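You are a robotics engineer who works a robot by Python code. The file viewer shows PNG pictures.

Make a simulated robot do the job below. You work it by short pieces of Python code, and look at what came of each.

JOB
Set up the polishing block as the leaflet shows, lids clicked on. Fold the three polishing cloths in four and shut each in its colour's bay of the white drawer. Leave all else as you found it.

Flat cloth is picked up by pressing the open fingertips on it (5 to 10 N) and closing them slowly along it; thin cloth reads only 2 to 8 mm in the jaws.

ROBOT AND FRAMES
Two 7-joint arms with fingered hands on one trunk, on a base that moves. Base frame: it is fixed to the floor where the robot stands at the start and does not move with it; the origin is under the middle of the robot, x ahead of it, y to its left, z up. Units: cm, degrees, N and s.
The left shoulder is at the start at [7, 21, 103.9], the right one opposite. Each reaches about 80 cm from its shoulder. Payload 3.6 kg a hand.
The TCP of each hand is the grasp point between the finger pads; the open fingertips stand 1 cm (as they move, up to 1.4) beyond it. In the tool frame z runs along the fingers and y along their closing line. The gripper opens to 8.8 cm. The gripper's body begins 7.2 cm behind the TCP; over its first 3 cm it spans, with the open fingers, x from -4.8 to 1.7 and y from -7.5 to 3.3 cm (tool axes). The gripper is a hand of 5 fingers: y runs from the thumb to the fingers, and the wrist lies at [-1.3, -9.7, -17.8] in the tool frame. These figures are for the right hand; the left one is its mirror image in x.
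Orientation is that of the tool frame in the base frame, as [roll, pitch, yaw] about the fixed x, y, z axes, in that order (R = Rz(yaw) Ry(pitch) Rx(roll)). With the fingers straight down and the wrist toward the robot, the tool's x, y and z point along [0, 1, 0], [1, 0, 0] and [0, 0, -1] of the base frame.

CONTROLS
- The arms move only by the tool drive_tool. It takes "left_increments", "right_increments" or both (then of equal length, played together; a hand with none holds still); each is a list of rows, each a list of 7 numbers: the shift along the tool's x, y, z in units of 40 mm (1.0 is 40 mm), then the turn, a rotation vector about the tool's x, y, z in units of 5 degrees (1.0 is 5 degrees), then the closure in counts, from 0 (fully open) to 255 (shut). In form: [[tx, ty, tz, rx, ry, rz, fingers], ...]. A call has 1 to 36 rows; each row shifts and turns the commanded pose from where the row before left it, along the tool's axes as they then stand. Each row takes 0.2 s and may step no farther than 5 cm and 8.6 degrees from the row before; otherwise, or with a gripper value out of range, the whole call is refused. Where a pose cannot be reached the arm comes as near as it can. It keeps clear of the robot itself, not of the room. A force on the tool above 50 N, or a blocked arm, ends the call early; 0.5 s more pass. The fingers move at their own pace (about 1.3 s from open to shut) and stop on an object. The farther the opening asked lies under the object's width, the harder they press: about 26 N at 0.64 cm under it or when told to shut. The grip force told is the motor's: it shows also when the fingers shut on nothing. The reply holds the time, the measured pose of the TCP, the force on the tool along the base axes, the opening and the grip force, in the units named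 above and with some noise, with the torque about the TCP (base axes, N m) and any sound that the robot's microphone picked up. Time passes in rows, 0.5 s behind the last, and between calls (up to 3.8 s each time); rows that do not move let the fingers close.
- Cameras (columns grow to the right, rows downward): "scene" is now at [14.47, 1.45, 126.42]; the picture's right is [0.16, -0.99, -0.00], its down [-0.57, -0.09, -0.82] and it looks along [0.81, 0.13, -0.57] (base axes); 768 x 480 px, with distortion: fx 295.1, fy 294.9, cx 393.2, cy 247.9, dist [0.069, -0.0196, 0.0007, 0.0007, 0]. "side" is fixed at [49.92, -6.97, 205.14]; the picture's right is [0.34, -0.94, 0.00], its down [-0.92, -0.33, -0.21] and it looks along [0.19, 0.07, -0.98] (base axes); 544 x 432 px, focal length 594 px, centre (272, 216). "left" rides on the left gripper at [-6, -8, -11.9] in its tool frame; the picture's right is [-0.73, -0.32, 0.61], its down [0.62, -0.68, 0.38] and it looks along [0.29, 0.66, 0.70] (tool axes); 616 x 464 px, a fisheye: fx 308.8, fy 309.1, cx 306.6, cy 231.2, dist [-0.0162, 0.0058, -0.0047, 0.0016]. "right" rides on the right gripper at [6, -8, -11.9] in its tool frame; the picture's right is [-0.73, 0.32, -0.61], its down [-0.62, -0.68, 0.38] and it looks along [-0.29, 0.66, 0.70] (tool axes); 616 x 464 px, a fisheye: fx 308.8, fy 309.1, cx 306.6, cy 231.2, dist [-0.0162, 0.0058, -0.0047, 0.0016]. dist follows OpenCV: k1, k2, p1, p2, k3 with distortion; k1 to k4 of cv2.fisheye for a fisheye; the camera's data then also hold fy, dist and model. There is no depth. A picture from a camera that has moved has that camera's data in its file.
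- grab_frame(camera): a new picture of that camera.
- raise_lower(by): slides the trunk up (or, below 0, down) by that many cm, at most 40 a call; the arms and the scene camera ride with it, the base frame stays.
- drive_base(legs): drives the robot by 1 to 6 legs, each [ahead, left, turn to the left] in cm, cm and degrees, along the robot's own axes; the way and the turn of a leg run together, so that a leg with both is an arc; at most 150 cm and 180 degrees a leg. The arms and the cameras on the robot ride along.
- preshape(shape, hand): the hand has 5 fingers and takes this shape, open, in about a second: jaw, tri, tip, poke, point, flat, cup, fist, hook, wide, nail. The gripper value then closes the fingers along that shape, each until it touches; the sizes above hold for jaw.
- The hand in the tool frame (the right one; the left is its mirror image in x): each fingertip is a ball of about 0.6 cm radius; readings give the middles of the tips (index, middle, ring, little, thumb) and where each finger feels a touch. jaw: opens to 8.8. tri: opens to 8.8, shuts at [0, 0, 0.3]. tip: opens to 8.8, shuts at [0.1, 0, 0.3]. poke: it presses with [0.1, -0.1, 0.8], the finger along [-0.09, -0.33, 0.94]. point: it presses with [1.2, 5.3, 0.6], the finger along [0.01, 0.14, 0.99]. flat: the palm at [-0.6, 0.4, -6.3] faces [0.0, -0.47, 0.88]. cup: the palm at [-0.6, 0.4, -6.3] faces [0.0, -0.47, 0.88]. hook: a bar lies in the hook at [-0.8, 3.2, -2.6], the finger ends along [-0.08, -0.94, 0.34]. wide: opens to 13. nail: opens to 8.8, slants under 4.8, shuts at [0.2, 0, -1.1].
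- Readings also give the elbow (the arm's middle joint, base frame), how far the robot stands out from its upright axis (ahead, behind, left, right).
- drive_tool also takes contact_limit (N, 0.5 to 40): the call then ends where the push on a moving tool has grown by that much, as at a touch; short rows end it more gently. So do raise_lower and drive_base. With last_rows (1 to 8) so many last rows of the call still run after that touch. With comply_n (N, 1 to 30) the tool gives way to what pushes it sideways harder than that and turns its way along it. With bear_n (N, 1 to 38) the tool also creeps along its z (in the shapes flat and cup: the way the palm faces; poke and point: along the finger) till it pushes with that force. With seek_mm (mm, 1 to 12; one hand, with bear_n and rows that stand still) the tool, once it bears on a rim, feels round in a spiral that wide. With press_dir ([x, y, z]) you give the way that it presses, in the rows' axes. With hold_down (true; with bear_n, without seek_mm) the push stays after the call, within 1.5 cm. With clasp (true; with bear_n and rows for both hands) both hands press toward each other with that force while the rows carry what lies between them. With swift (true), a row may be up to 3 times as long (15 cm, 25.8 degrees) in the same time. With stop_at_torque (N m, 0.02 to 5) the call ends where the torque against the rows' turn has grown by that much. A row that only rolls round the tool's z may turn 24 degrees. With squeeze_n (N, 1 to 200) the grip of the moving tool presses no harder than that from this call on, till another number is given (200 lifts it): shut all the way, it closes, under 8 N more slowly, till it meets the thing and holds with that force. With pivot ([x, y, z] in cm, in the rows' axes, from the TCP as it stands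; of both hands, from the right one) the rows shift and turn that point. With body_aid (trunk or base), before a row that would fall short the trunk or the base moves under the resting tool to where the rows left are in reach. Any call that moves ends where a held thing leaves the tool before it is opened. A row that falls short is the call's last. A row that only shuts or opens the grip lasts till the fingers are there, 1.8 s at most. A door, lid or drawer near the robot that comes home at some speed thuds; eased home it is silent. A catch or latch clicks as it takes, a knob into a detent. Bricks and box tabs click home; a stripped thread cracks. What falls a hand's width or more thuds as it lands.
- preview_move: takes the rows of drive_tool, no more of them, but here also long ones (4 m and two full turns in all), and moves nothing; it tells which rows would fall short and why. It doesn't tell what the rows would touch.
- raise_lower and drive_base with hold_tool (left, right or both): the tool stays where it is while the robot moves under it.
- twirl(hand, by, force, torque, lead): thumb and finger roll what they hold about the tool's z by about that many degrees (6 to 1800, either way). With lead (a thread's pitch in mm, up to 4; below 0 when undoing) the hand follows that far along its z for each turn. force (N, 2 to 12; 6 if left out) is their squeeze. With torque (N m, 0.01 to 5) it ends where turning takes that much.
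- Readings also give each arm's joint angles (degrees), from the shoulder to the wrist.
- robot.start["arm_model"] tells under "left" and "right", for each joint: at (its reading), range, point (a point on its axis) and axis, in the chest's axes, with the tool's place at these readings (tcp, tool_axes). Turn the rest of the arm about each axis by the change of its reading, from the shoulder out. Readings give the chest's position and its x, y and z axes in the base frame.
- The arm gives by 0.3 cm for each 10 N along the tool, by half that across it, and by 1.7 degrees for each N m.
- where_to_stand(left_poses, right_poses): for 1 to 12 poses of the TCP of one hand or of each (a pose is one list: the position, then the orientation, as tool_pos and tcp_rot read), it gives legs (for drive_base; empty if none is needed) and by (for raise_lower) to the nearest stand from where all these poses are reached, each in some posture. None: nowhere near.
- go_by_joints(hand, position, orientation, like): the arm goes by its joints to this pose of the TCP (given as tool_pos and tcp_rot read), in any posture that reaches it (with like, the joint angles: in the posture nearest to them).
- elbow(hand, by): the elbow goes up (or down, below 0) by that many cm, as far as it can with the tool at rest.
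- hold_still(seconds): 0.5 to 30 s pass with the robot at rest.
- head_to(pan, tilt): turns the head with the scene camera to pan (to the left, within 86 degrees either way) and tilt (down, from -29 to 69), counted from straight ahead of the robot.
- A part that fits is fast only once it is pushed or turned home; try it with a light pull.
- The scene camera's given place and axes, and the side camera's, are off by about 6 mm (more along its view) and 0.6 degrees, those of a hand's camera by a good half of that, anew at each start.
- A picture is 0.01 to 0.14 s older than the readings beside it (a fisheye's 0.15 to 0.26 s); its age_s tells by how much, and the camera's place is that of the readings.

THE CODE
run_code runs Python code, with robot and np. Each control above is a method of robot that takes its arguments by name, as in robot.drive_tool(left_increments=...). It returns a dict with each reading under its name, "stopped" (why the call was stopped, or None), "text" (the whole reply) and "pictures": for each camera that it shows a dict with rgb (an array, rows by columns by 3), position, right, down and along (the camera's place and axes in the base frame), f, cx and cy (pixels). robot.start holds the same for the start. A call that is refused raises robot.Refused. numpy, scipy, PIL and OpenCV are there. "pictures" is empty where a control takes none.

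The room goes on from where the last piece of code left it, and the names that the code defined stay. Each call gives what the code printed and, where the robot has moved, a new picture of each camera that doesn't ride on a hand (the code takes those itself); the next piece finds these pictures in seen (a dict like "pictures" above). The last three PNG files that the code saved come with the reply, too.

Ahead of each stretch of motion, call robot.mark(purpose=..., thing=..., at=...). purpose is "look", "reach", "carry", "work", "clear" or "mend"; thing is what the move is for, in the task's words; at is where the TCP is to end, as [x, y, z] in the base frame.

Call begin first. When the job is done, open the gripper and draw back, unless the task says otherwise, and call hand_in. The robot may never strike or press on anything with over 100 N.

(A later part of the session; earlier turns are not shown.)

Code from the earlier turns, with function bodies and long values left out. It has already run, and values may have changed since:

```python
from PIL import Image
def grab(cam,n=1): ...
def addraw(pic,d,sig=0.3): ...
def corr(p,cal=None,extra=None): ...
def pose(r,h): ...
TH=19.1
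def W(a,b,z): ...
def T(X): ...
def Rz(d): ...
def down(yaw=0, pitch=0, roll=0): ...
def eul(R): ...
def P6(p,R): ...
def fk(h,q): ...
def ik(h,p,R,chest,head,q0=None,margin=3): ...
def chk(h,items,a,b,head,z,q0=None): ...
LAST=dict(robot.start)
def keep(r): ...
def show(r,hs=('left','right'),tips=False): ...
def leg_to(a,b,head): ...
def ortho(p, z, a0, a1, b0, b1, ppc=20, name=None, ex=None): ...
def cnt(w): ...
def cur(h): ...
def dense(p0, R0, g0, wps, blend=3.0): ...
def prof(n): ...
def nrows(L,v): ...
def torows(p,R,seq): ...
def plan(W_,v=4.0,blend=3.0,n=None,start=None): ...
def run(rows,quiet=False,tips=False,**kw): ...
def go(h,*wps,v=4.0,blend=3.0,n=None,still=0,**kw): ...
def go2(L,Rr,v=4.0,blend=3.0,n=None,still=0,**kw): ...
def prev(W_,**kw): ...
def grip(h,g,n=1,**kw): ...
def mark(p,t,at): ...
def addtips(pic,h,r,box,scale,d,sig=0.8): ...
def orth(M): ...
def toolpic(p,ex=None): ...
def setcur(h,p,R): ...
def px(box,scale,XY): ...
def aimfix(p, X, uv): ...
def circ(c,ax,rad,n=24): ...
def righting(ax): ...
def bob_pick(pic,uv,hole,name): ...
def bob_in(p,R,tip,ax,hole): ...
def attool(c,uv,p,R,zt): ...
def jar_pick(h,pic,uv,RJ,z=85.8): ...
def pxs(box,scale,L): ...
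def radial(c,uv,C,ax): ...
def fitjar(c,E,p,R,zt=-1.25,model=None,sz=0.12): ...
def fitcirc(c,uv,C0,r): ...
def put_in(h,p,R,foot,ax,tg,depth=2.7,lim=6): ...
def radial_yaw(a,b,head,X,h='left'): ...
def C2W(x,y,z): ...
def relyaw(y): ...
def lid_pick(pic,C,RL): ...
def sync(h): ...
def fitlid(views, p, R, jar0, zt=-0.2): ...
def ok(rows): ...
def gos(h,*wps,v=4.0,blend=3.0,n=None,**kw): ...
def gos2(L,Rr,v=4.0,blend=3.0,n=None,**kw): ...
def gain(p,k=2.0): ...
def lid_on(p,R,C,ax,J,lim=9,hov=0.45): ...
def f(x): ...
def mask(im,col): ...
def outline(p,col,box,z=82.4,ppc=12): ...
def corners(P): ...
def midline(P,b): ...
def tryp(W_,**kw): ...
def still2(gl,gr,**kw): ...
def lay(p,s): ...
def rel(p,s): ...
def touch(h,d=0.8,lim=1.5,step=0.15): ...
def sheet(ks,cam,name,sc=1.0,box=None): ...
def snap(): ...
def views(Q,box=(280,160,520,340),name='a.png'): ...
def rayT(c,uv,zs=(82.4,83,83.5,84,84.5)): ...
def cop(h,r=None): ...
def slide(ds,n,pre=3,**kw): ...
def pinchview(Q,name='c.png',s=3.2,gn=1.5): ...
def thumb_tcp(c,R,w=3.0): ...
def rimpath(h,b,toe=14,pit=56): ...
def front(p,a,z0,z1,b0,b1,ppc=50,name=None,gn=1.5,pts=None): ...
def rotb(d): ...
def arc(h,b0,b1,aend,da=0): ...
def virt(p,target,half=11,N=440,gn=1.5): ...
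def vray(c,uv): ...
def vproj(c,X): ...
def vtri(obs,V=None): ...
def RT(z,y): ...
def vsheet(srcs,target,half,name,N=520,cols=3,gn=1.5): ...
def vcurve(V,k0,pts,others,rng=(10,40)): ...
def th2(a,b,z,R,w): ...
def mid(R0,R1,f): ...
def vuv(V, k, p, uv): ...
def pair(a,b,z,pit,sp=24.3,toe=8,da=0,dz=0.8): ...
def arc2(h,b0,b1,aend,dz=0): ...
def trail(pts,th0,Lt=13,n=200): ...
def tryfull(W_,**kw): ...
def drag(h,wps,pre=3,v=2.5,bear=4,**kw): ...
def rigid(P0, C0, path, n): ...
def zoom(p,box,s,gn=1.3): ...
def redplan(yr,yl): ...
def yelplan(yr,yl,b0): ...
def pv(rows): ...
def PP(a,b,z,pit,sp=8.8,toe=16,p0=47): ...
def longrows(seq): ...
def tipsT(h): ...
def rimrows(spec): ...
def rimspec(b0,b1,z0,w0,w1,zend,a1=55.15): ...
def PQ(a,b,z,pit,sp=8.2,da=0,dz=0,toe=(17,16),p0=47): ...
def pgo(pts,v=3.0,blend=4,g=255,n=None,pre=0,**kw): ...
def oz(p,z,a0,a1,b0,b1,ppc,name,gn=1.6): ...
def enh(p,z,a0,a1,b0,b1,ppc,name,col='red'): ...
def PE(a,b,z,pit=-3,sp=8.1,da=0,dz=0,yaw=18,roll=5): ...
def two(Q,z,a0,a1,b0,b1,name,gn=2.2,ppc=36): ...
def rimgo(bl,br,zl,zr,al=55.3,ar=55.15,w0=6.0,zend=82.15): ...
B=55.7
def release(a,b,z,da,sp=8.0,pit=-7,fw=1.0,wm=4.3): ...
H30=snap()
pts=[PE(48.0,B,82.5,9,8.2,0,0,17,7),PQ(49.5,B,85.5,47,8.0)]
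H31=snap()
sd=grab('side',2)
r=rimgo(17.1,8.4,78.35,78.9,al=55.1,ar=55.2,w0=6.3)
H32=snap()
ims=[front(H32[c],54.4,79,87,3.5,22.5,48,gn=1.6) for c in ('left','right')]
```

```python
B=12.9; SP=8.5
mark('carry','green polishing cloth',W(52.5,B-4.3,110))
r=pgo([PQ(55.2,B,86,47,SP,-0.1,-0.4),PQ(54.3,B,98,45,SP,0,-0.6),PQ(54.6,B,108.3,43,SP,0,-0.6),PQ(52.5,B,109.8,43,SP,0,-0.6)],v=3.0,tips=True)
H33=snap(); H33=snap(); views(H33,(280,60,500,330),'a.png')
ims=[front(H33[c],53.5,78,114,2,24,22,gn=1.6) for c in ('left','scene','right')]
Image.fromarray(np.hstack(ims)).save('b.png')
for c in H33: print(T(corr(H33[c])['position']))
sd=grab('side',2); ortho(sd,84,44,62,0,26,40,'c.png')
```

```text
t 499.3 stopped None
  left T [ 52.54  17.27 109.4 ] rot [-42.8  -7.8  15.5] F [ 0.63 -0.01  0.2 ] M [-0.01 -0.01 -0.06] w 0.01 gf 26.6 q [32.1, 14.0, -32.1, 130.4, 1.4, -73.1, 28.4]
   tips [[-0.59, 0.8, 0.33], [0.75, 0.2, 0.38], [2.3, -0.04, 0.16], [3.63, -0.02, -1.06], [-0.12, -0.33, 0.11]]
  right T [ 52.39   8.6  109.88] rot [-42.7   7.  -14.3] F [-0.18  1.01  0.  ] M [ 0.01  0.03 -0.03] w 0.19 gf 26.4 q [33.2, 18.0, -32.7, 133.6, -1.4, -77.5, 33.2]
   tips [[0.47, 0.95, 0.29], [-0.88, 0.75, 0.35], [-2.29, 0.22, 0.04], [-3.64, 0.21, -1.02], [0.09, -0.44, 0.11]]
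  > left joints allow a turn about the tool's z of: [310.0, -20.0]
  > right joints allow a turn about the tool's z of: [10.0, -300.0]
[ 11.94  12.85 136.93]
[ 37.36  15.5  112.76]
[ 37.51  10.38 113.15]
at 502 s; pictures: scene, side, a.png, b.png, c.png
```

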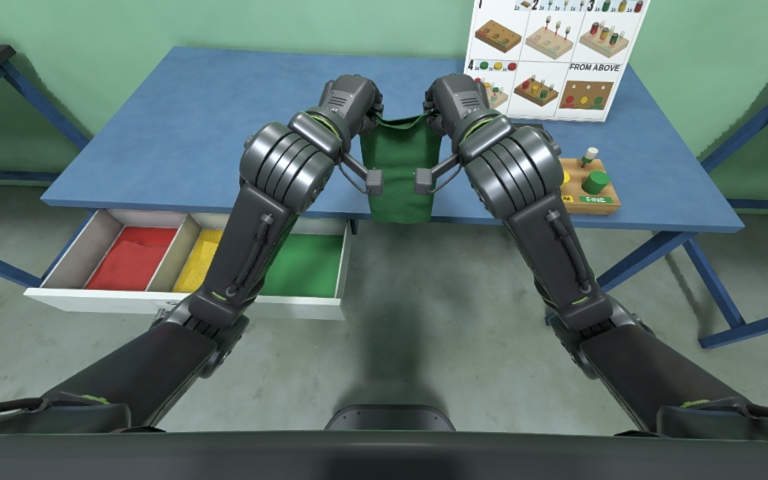

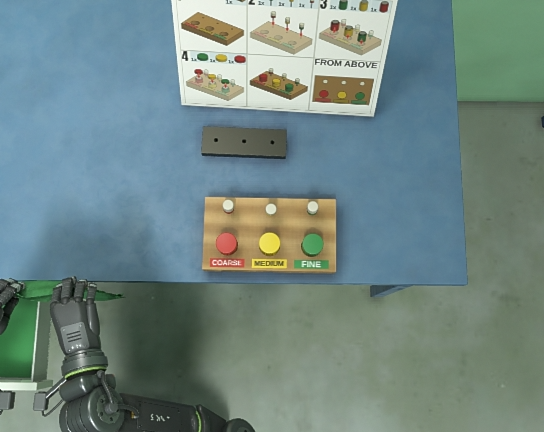

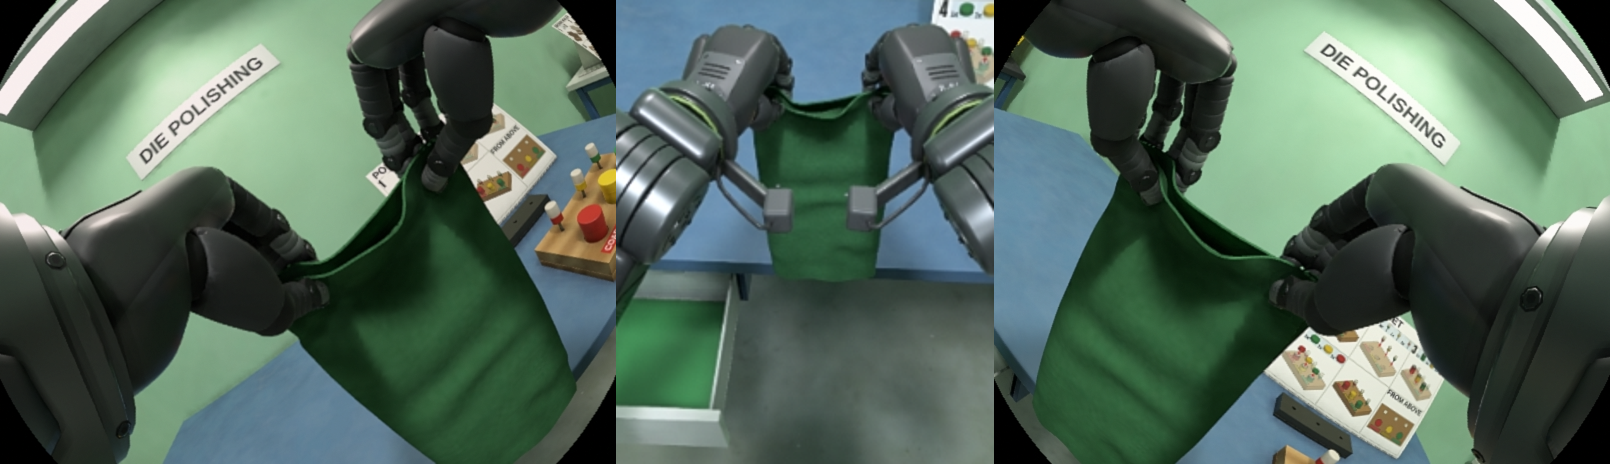

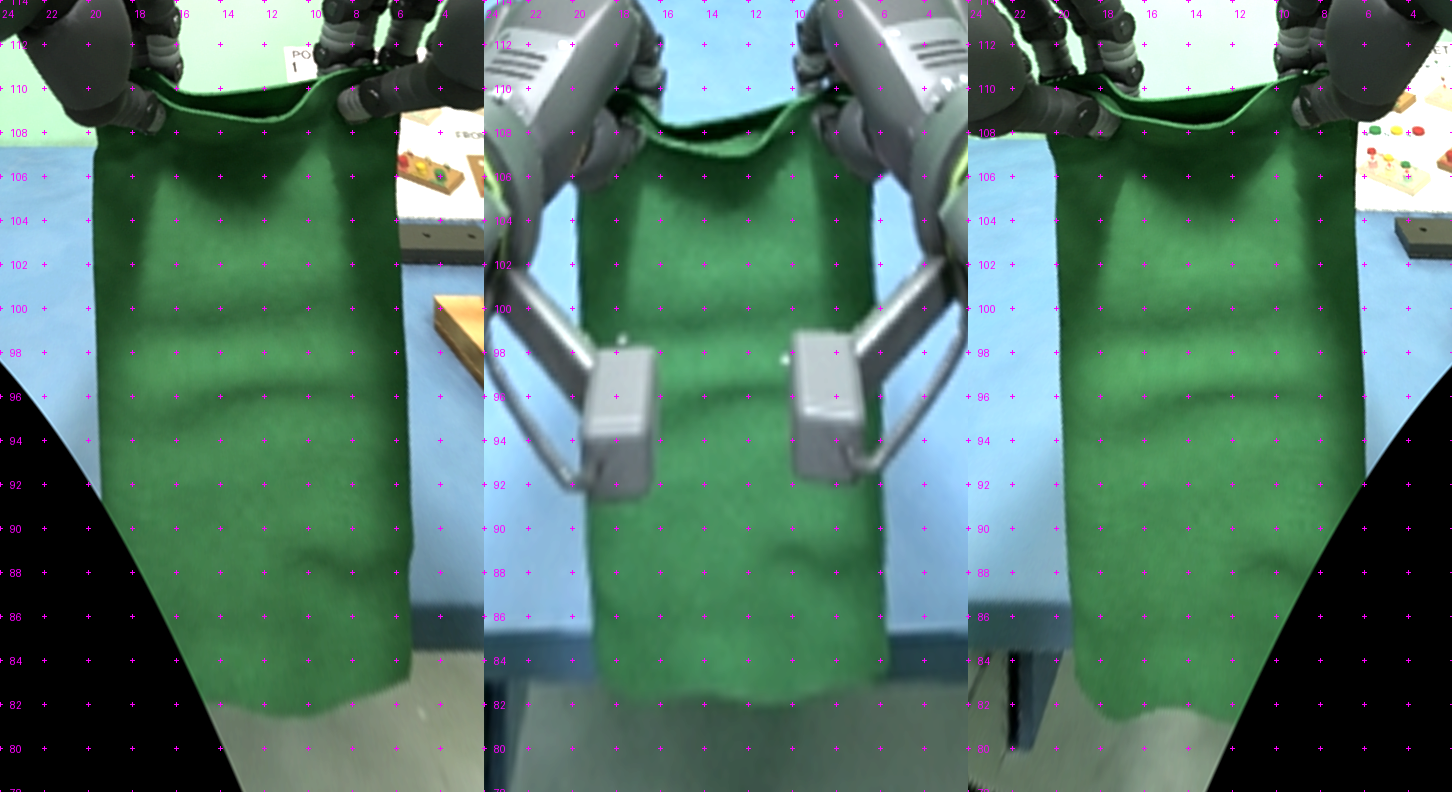

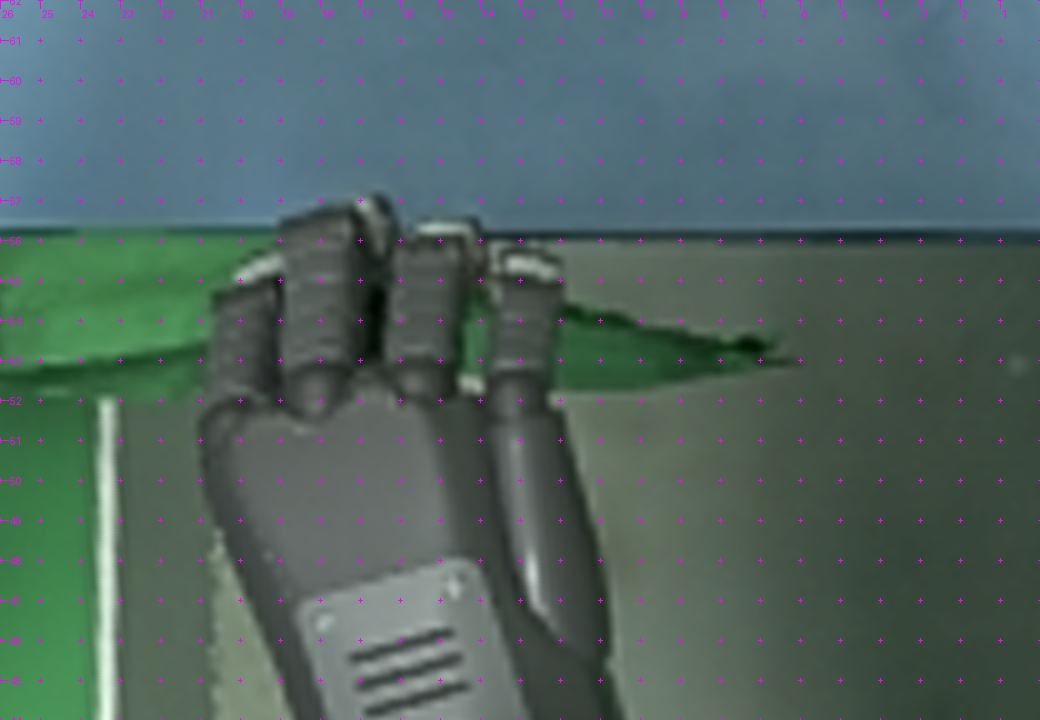

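```python
x,y,hd=LAST['robot x, y, heading']; c=T([x,y,0]); print(c,hd)
lg=leg_to(c[0],c[1]+23.2,hd-TH); print(lg)
mark('carry','green polishing cloth',W(52.4,31.8,110))
r=keep(robot.drive_base(legs=[lg])); show(r)
print(T(LAST['chest position']),LAST['robot x, y, heading'])
H34=snap(); views(H34,(280,60,500,340),'a.png')
ortho(H34['scene'],77.5,32,62,20,52,28,'c.png')
```

```text
[-0.87 12.25  0.  ] 20.9
[0.7287296106125745, 23.188552200484967, 0.0]
t 504.1 stopped None
  left T [ 52.28  39.94 109.4 ] rot [-42.6  -8.1  15.7] F [ 0.05 -0.76  0.7 ] M [-0.03  0.02  0.01] w 0.01 gf 26.3 q [32.1, 14.0, -32.2, 130.6, 1.4, -73.2, 28.4]
  right T [ 52.3   31.33 109.95] rot [-42.8   6.9 -14.1] F [ 0.79 -0.17 -0.5 ] M [0.   0.01 0.03] w 0.19 gf 26.1 q [33.2, 18.0, -32.8, 133.6, -1.4, -77.5, 33.2]
[ -0.48  35.49 118.05] [-12.42, 32.87, 21.0]
at 504 s; pictures: scene, side, a.png, c.png
```

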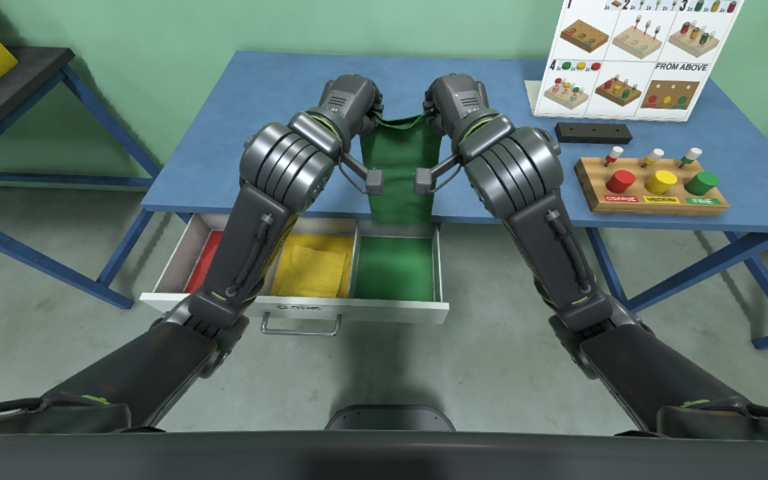

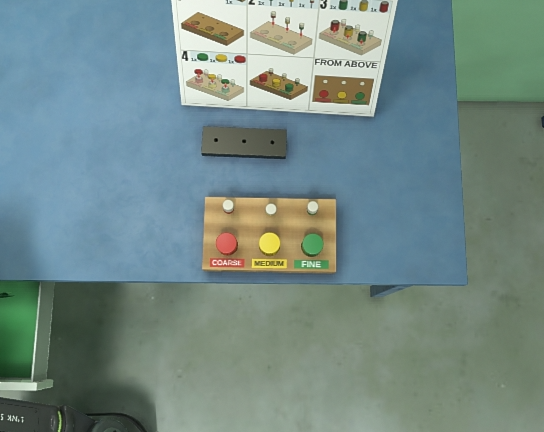

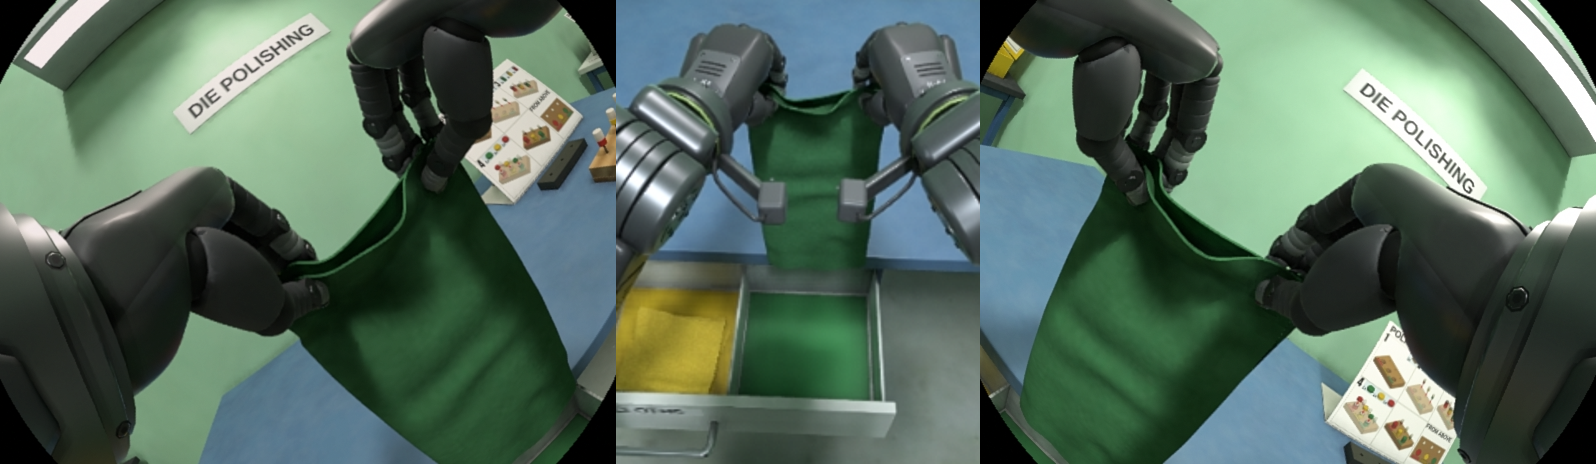

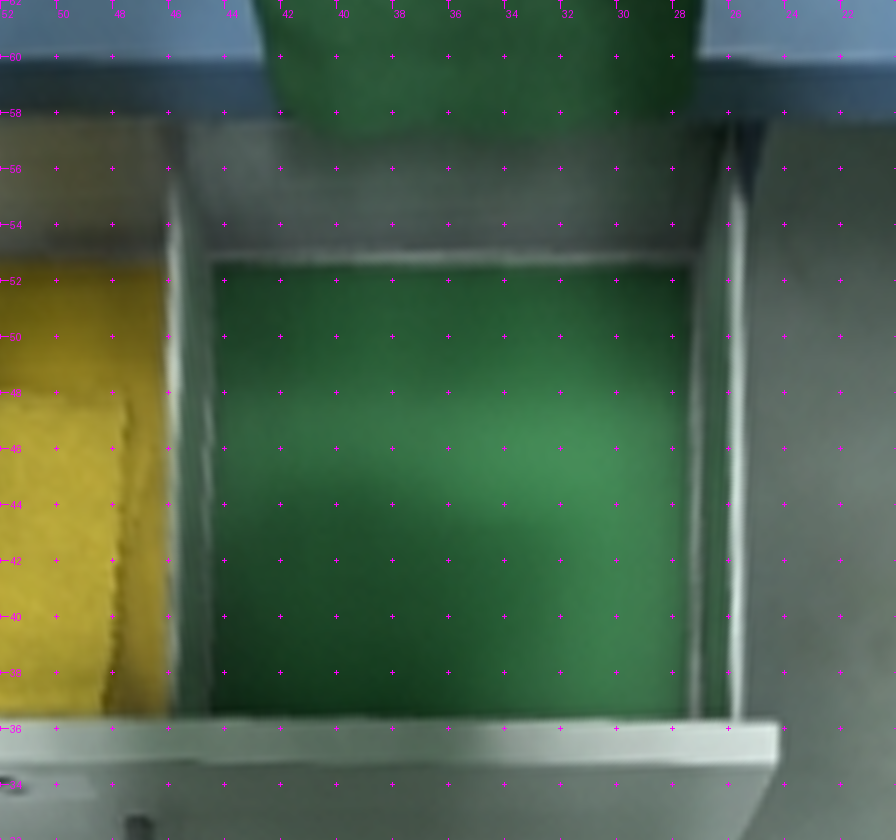

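```python
B=36.0; SP=8.5
mark('work','green polishing cloth',W(37,B-4.3,88.2))
r=pgo([PQ(52.5,B,105.5,42,SP,0,-0.4),PQ(56.8,B,99.6,42,SP,0,-0.4),PQ(56.4,B,97.2,42,SP,0,-0.4),PQ(52,B,95.9,42,SP,0,-0.4),PQ(45,B,92.5,42,SP,0.1,-0.4),PQ(37.4,B,87.7,41,SP,0.1,-0.4)],v=2.0,blend=1.5)
H35=snap(); sc=grab('scene',10); views(H35,(310,190,470,340),'a.png'); enh(sc,71.2,38,58,25,47,40,'b.png','green')
sd=grab('side',4); oz(sd,71.2,36,58,24,36,40,'c.png',1.4)
```

```text
t 509.2 stopped None
  left T [37.47 40.04 87.36] rot [-40.8  -7.9  15.9] F [ 0.12 -0.25 -0.4 ] M [ 0.04 -0.   -0.04] w 0.01 gf 26.4 q [-21.3, 19.1, -34.8, 133.1, -35.9, -33.4, 39.7]
  right T [37.22 31.78 87.86] rot [-40.9   7.3 -14.4] F [-0.27  1.05 -0.8 ] M [ 0.02 -0.01 -0.01] w 0.19 gf 26.0 q [-20.2, 22.1, -38.6, 134.5, -46.2, -39.9, 50.6]
  > left joints allow a turn about the tool's z of: [260.0, -20.0]
  > right joints allow a turn about the tool's z of: [30.0, -260.0]
at 509 s; pictures: scene, side, a.png, b.png, c.png
```

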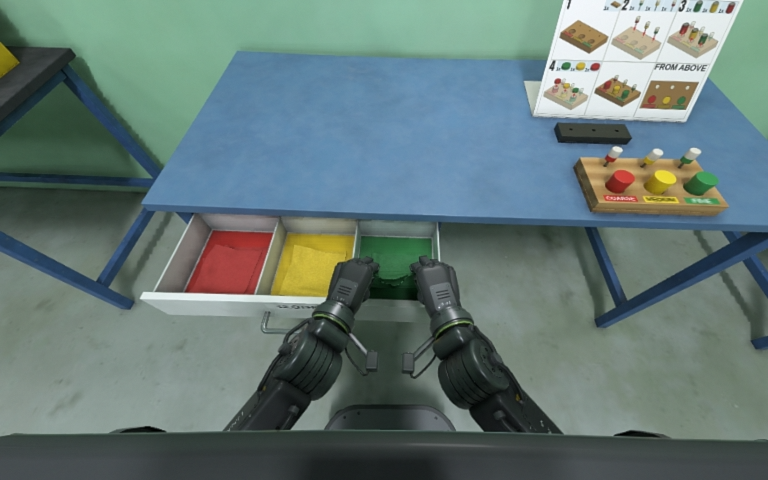

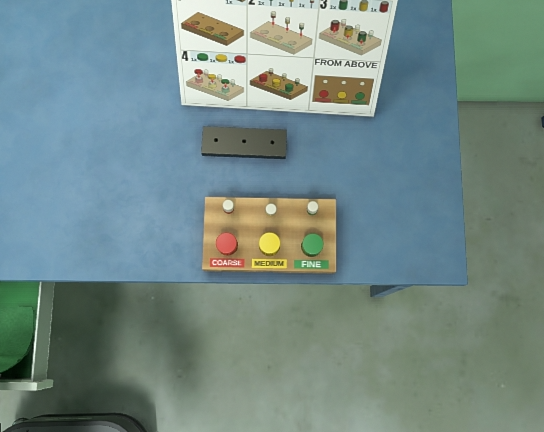

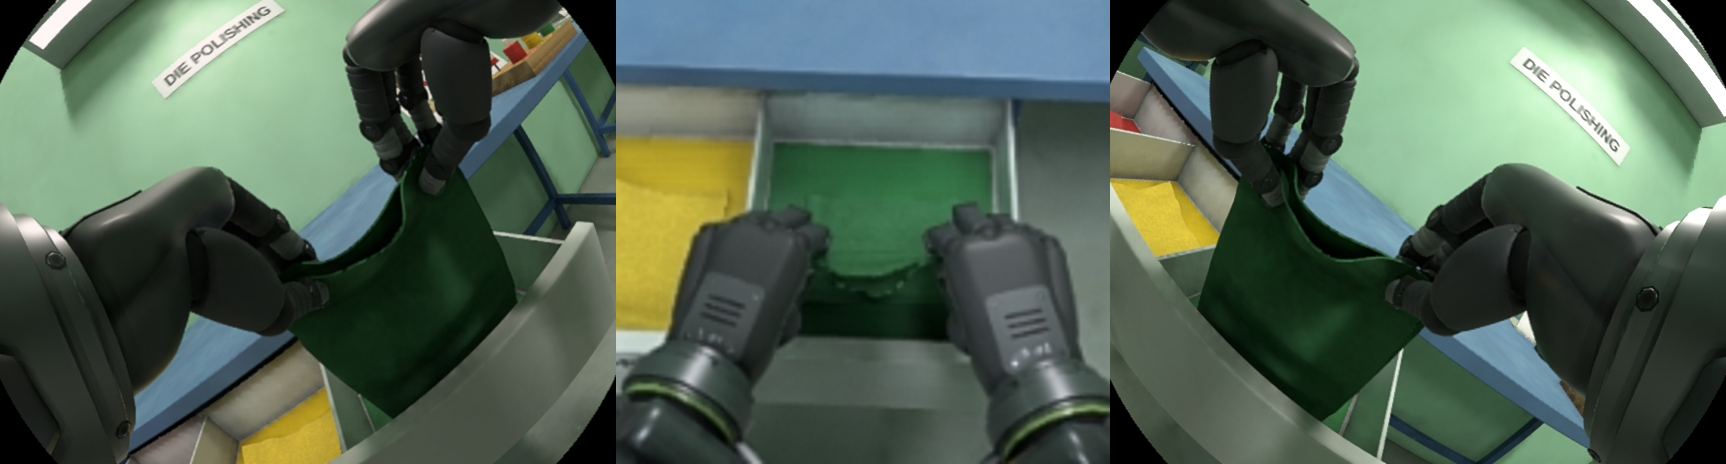

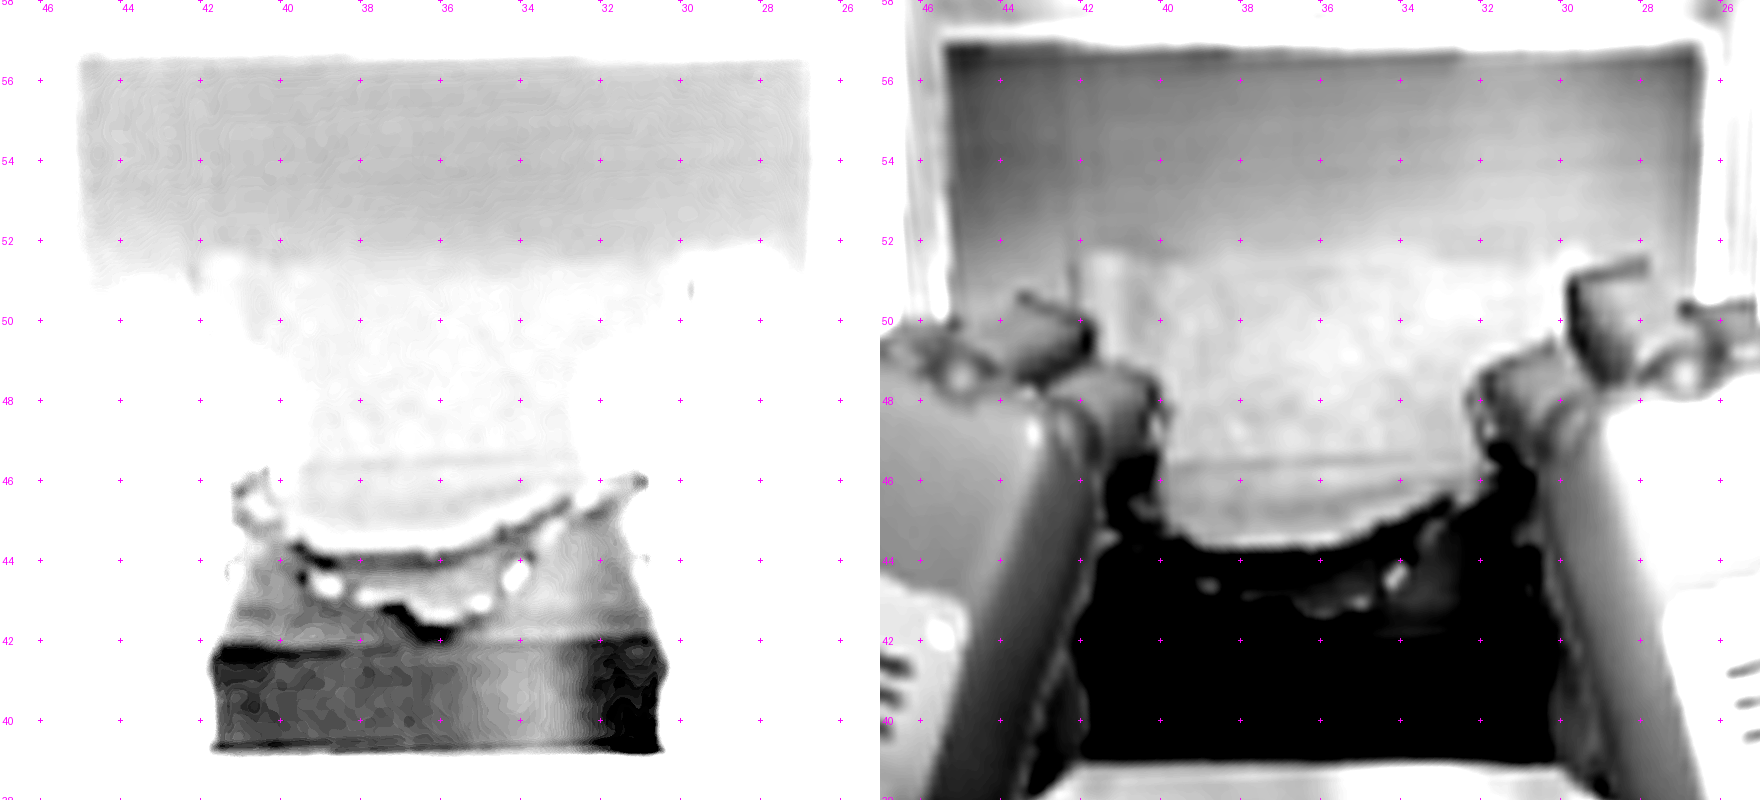

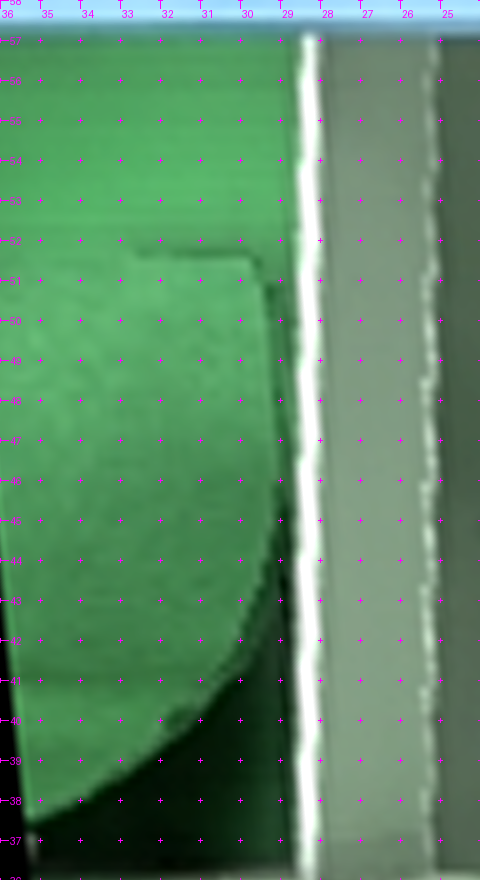

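```python
B=35.9
pts=[PQ(37.6,B,85.5,35,SP,0,-0.3),PE(41.9,B,81.6,14,8.5,0,-0.2,15,8),PE(45.8,B,77.5,3,8.4,0,0,17,6),PE(47.8,B,75.1,-3,8.4,0,0)]
mark('work','green polishing cloth',pts[-1][1][0])
r=pgo(pts,v=2.0,blend=1.5)
H36=snap(); views(H36,(310,190,470,340),'a.png'); two(H36,71.8,34,58,24,48,'b.png',2.0)
```

```text
t 512.7 stopped None
  left T [48.23 40.37 75.41] rot [ 3.9 -5.4 17.5] F [-0.   -2.75 -1.2 ] M [ 0.02  0.02 -0.04] w 0.01 gf 26.1 q [17.1, 13.3, -36.4, 96.9, 14.7, -68.4, 21.3]
  right T [47.96 31.76 75.11] rot [  3.8   5.6 -18.1] F [0.28 2.65 0.2 ] M [ 0.02  0.   -0.02] w 0.15 gf 26.4 q [17.6, 18.1, -39.4, 98.9, 15.7, -67.3, 27.5]
  > left joints allow a turn about the tool's z of: [110.0, -30.0]
  > right joints allow a turn about the tool's z of: [30.0, -120.0]
at 516 s; pictures: scene, side, a.png, t.png, b.png
```

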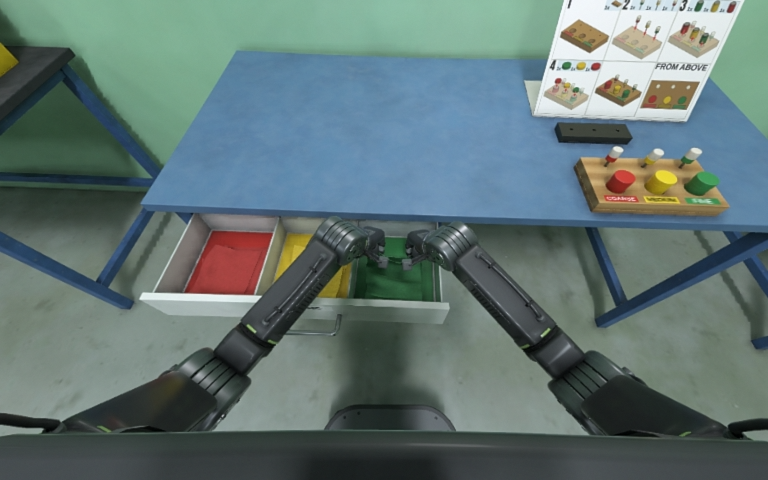

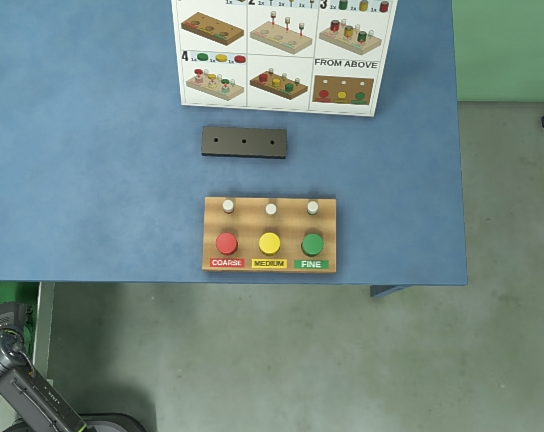

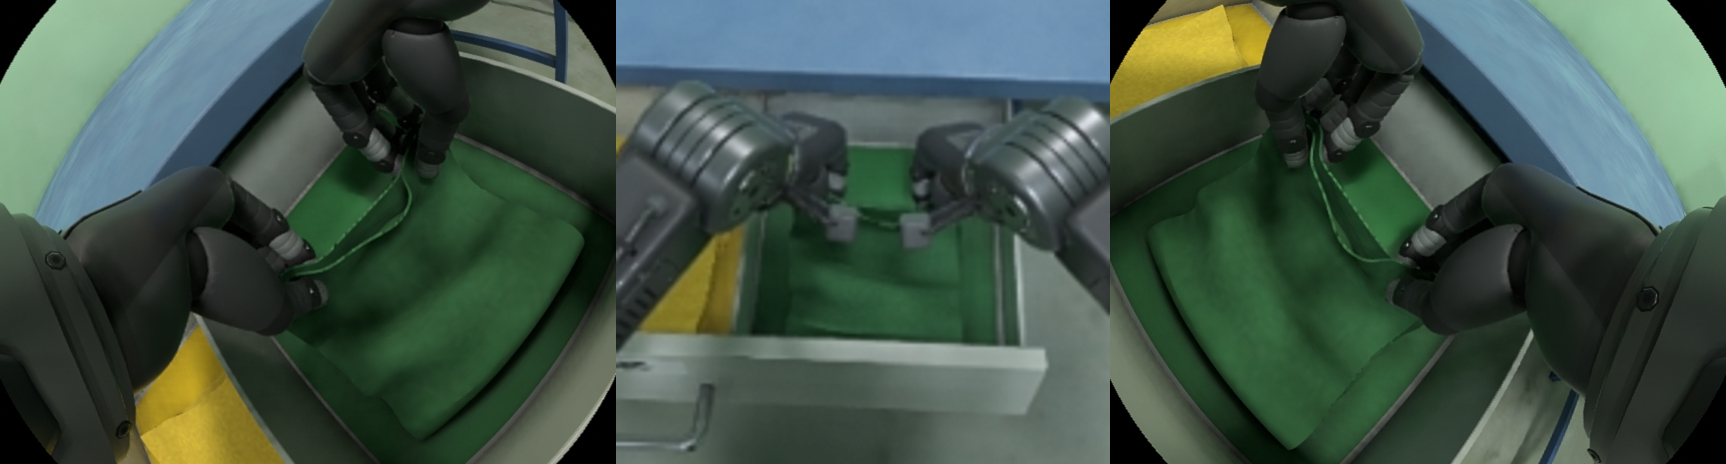

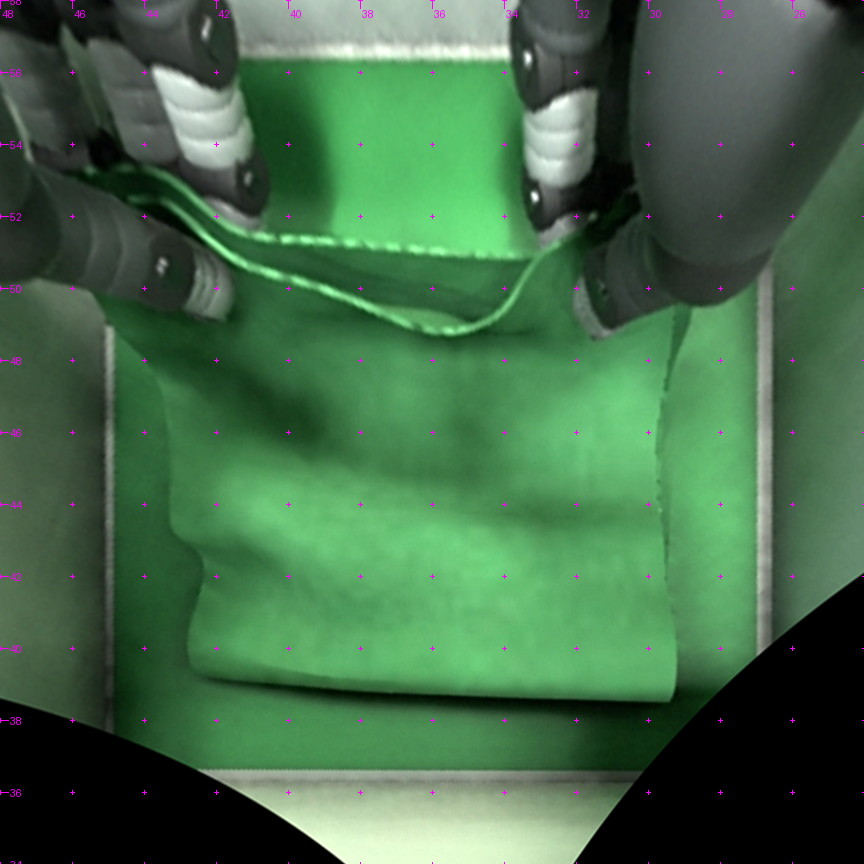

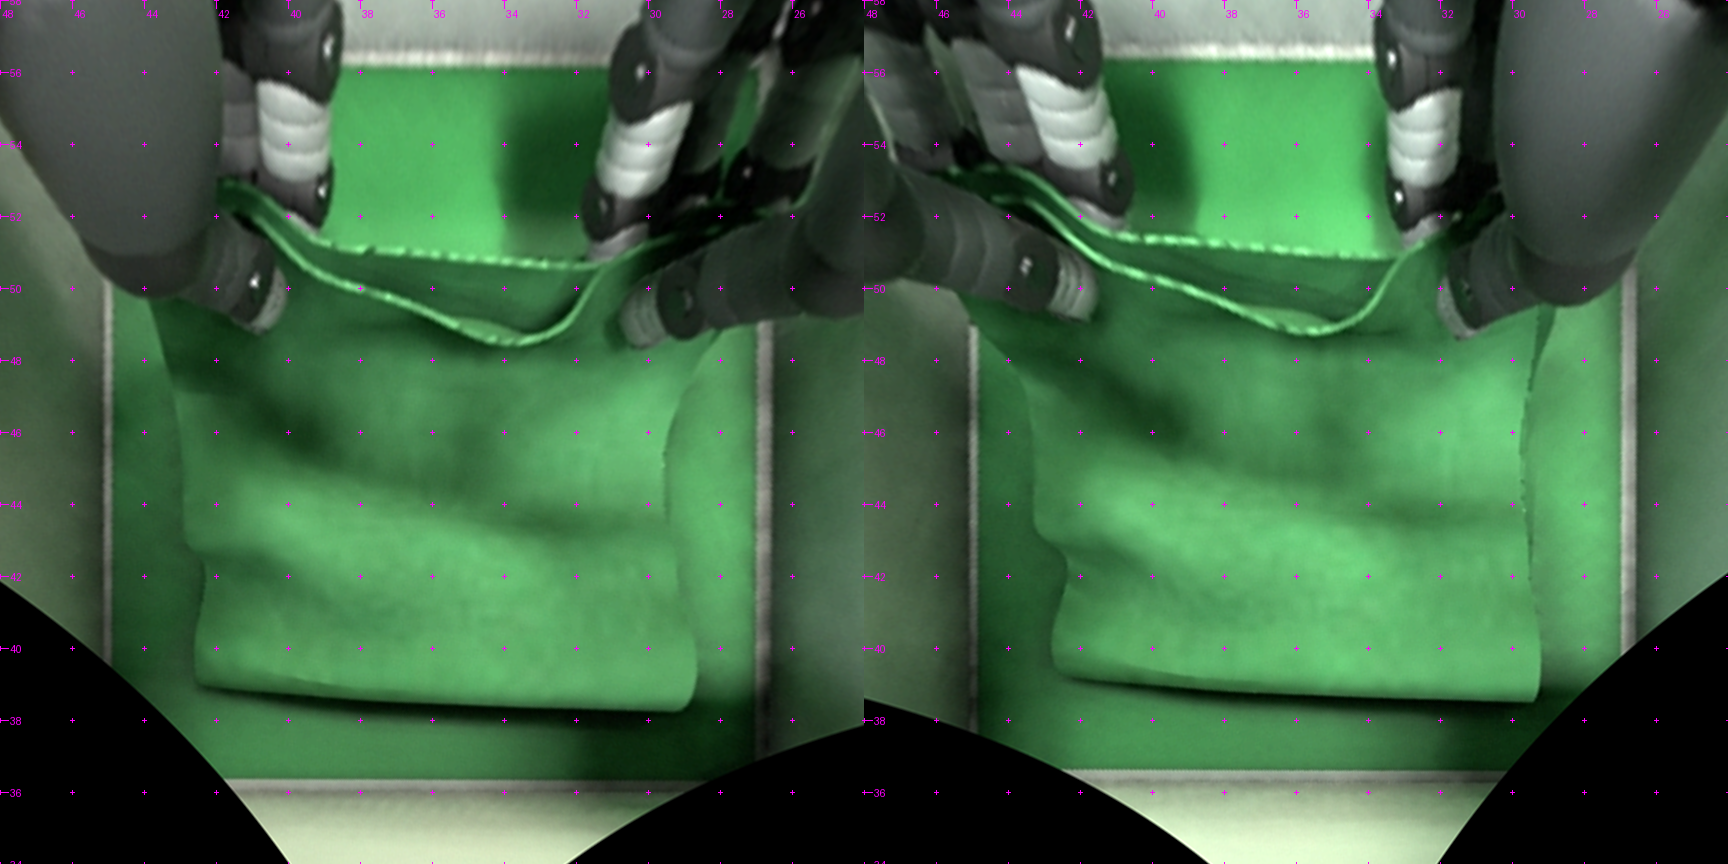

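```python
B=35.8
pts=[PE(49.0,B,73.7,-5,8.3,0,0)]
mark('work','green polishing cloth',pts[-1][1][0])
r=pgo(pts,v=0.8,blend=2,contact_limit=5)
if not r['stopped']:
    mark('clear','green polishing cloth',W(49,B-4,78.7))
    r=release(49.0,B,73.7,0,8.3,-5,0.6,3.7)
H37=snap(); views(H37,(310,190,470,340),'a.png'); two(H37,72.0,34,58,24,48,'b.png',2.0)
```

```text
t 518.5 stopped None
  left T [48.6  39.79 73.69] rot [ 5.6 -5.6 17.9] F [ 0.83  0.24 -1.2 ] M [ 0.   -0.02  0.01] w 0.01 gf 26.4 q [18.5, 11.8, -36.9, 91.4, 16.0, -66.5, 20.0]
  right T [49.05 31.46 73.52] rot [  5.8   5.7 -17.6] F [ 0.36  1.36 -0.3 ] M [0.02 0.03 0.  ] w 0.15 gf 25.5 q [19.4, 16.8, -39.3, 93.3, 17.4, -65.8, 26.1]
  > left joints allow a turn about the tool's z of: [100.0, -30.0]
  > right joints allow a turn about the tool's z of: [30.0, -110.0]
t 521.1 stopped None
  left T [49.12 40.01 78.59] rot [ 1.2 -4.9 17.5] F [-0.28  0.41 -0.3 ] M [ 0.   -0.02  0.03] w 3.6 gf 0.1 q [19.2, 13.9, -37.1, 100.9, 14.1, -71.3, 22.9]
  right T [48.94 31.67 78.83] rot [  0.8   5.  -17.7] F [ 0.25  0.12 -0.4 ] M [ 0.    0.01 -0.01] w 3.66 gf 0.1 q [18.9, 18.6, -38.6, 104.2, 14.5, -71.3, 28.6]
  > left joints allow a turn about the tool's z of: [120.0, -20.0]
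  > right joints allow a turn about the tool's z of: [20.0, -140.0]
at 521 s; pictures: scene, side, a.png, t.png, b.png
```

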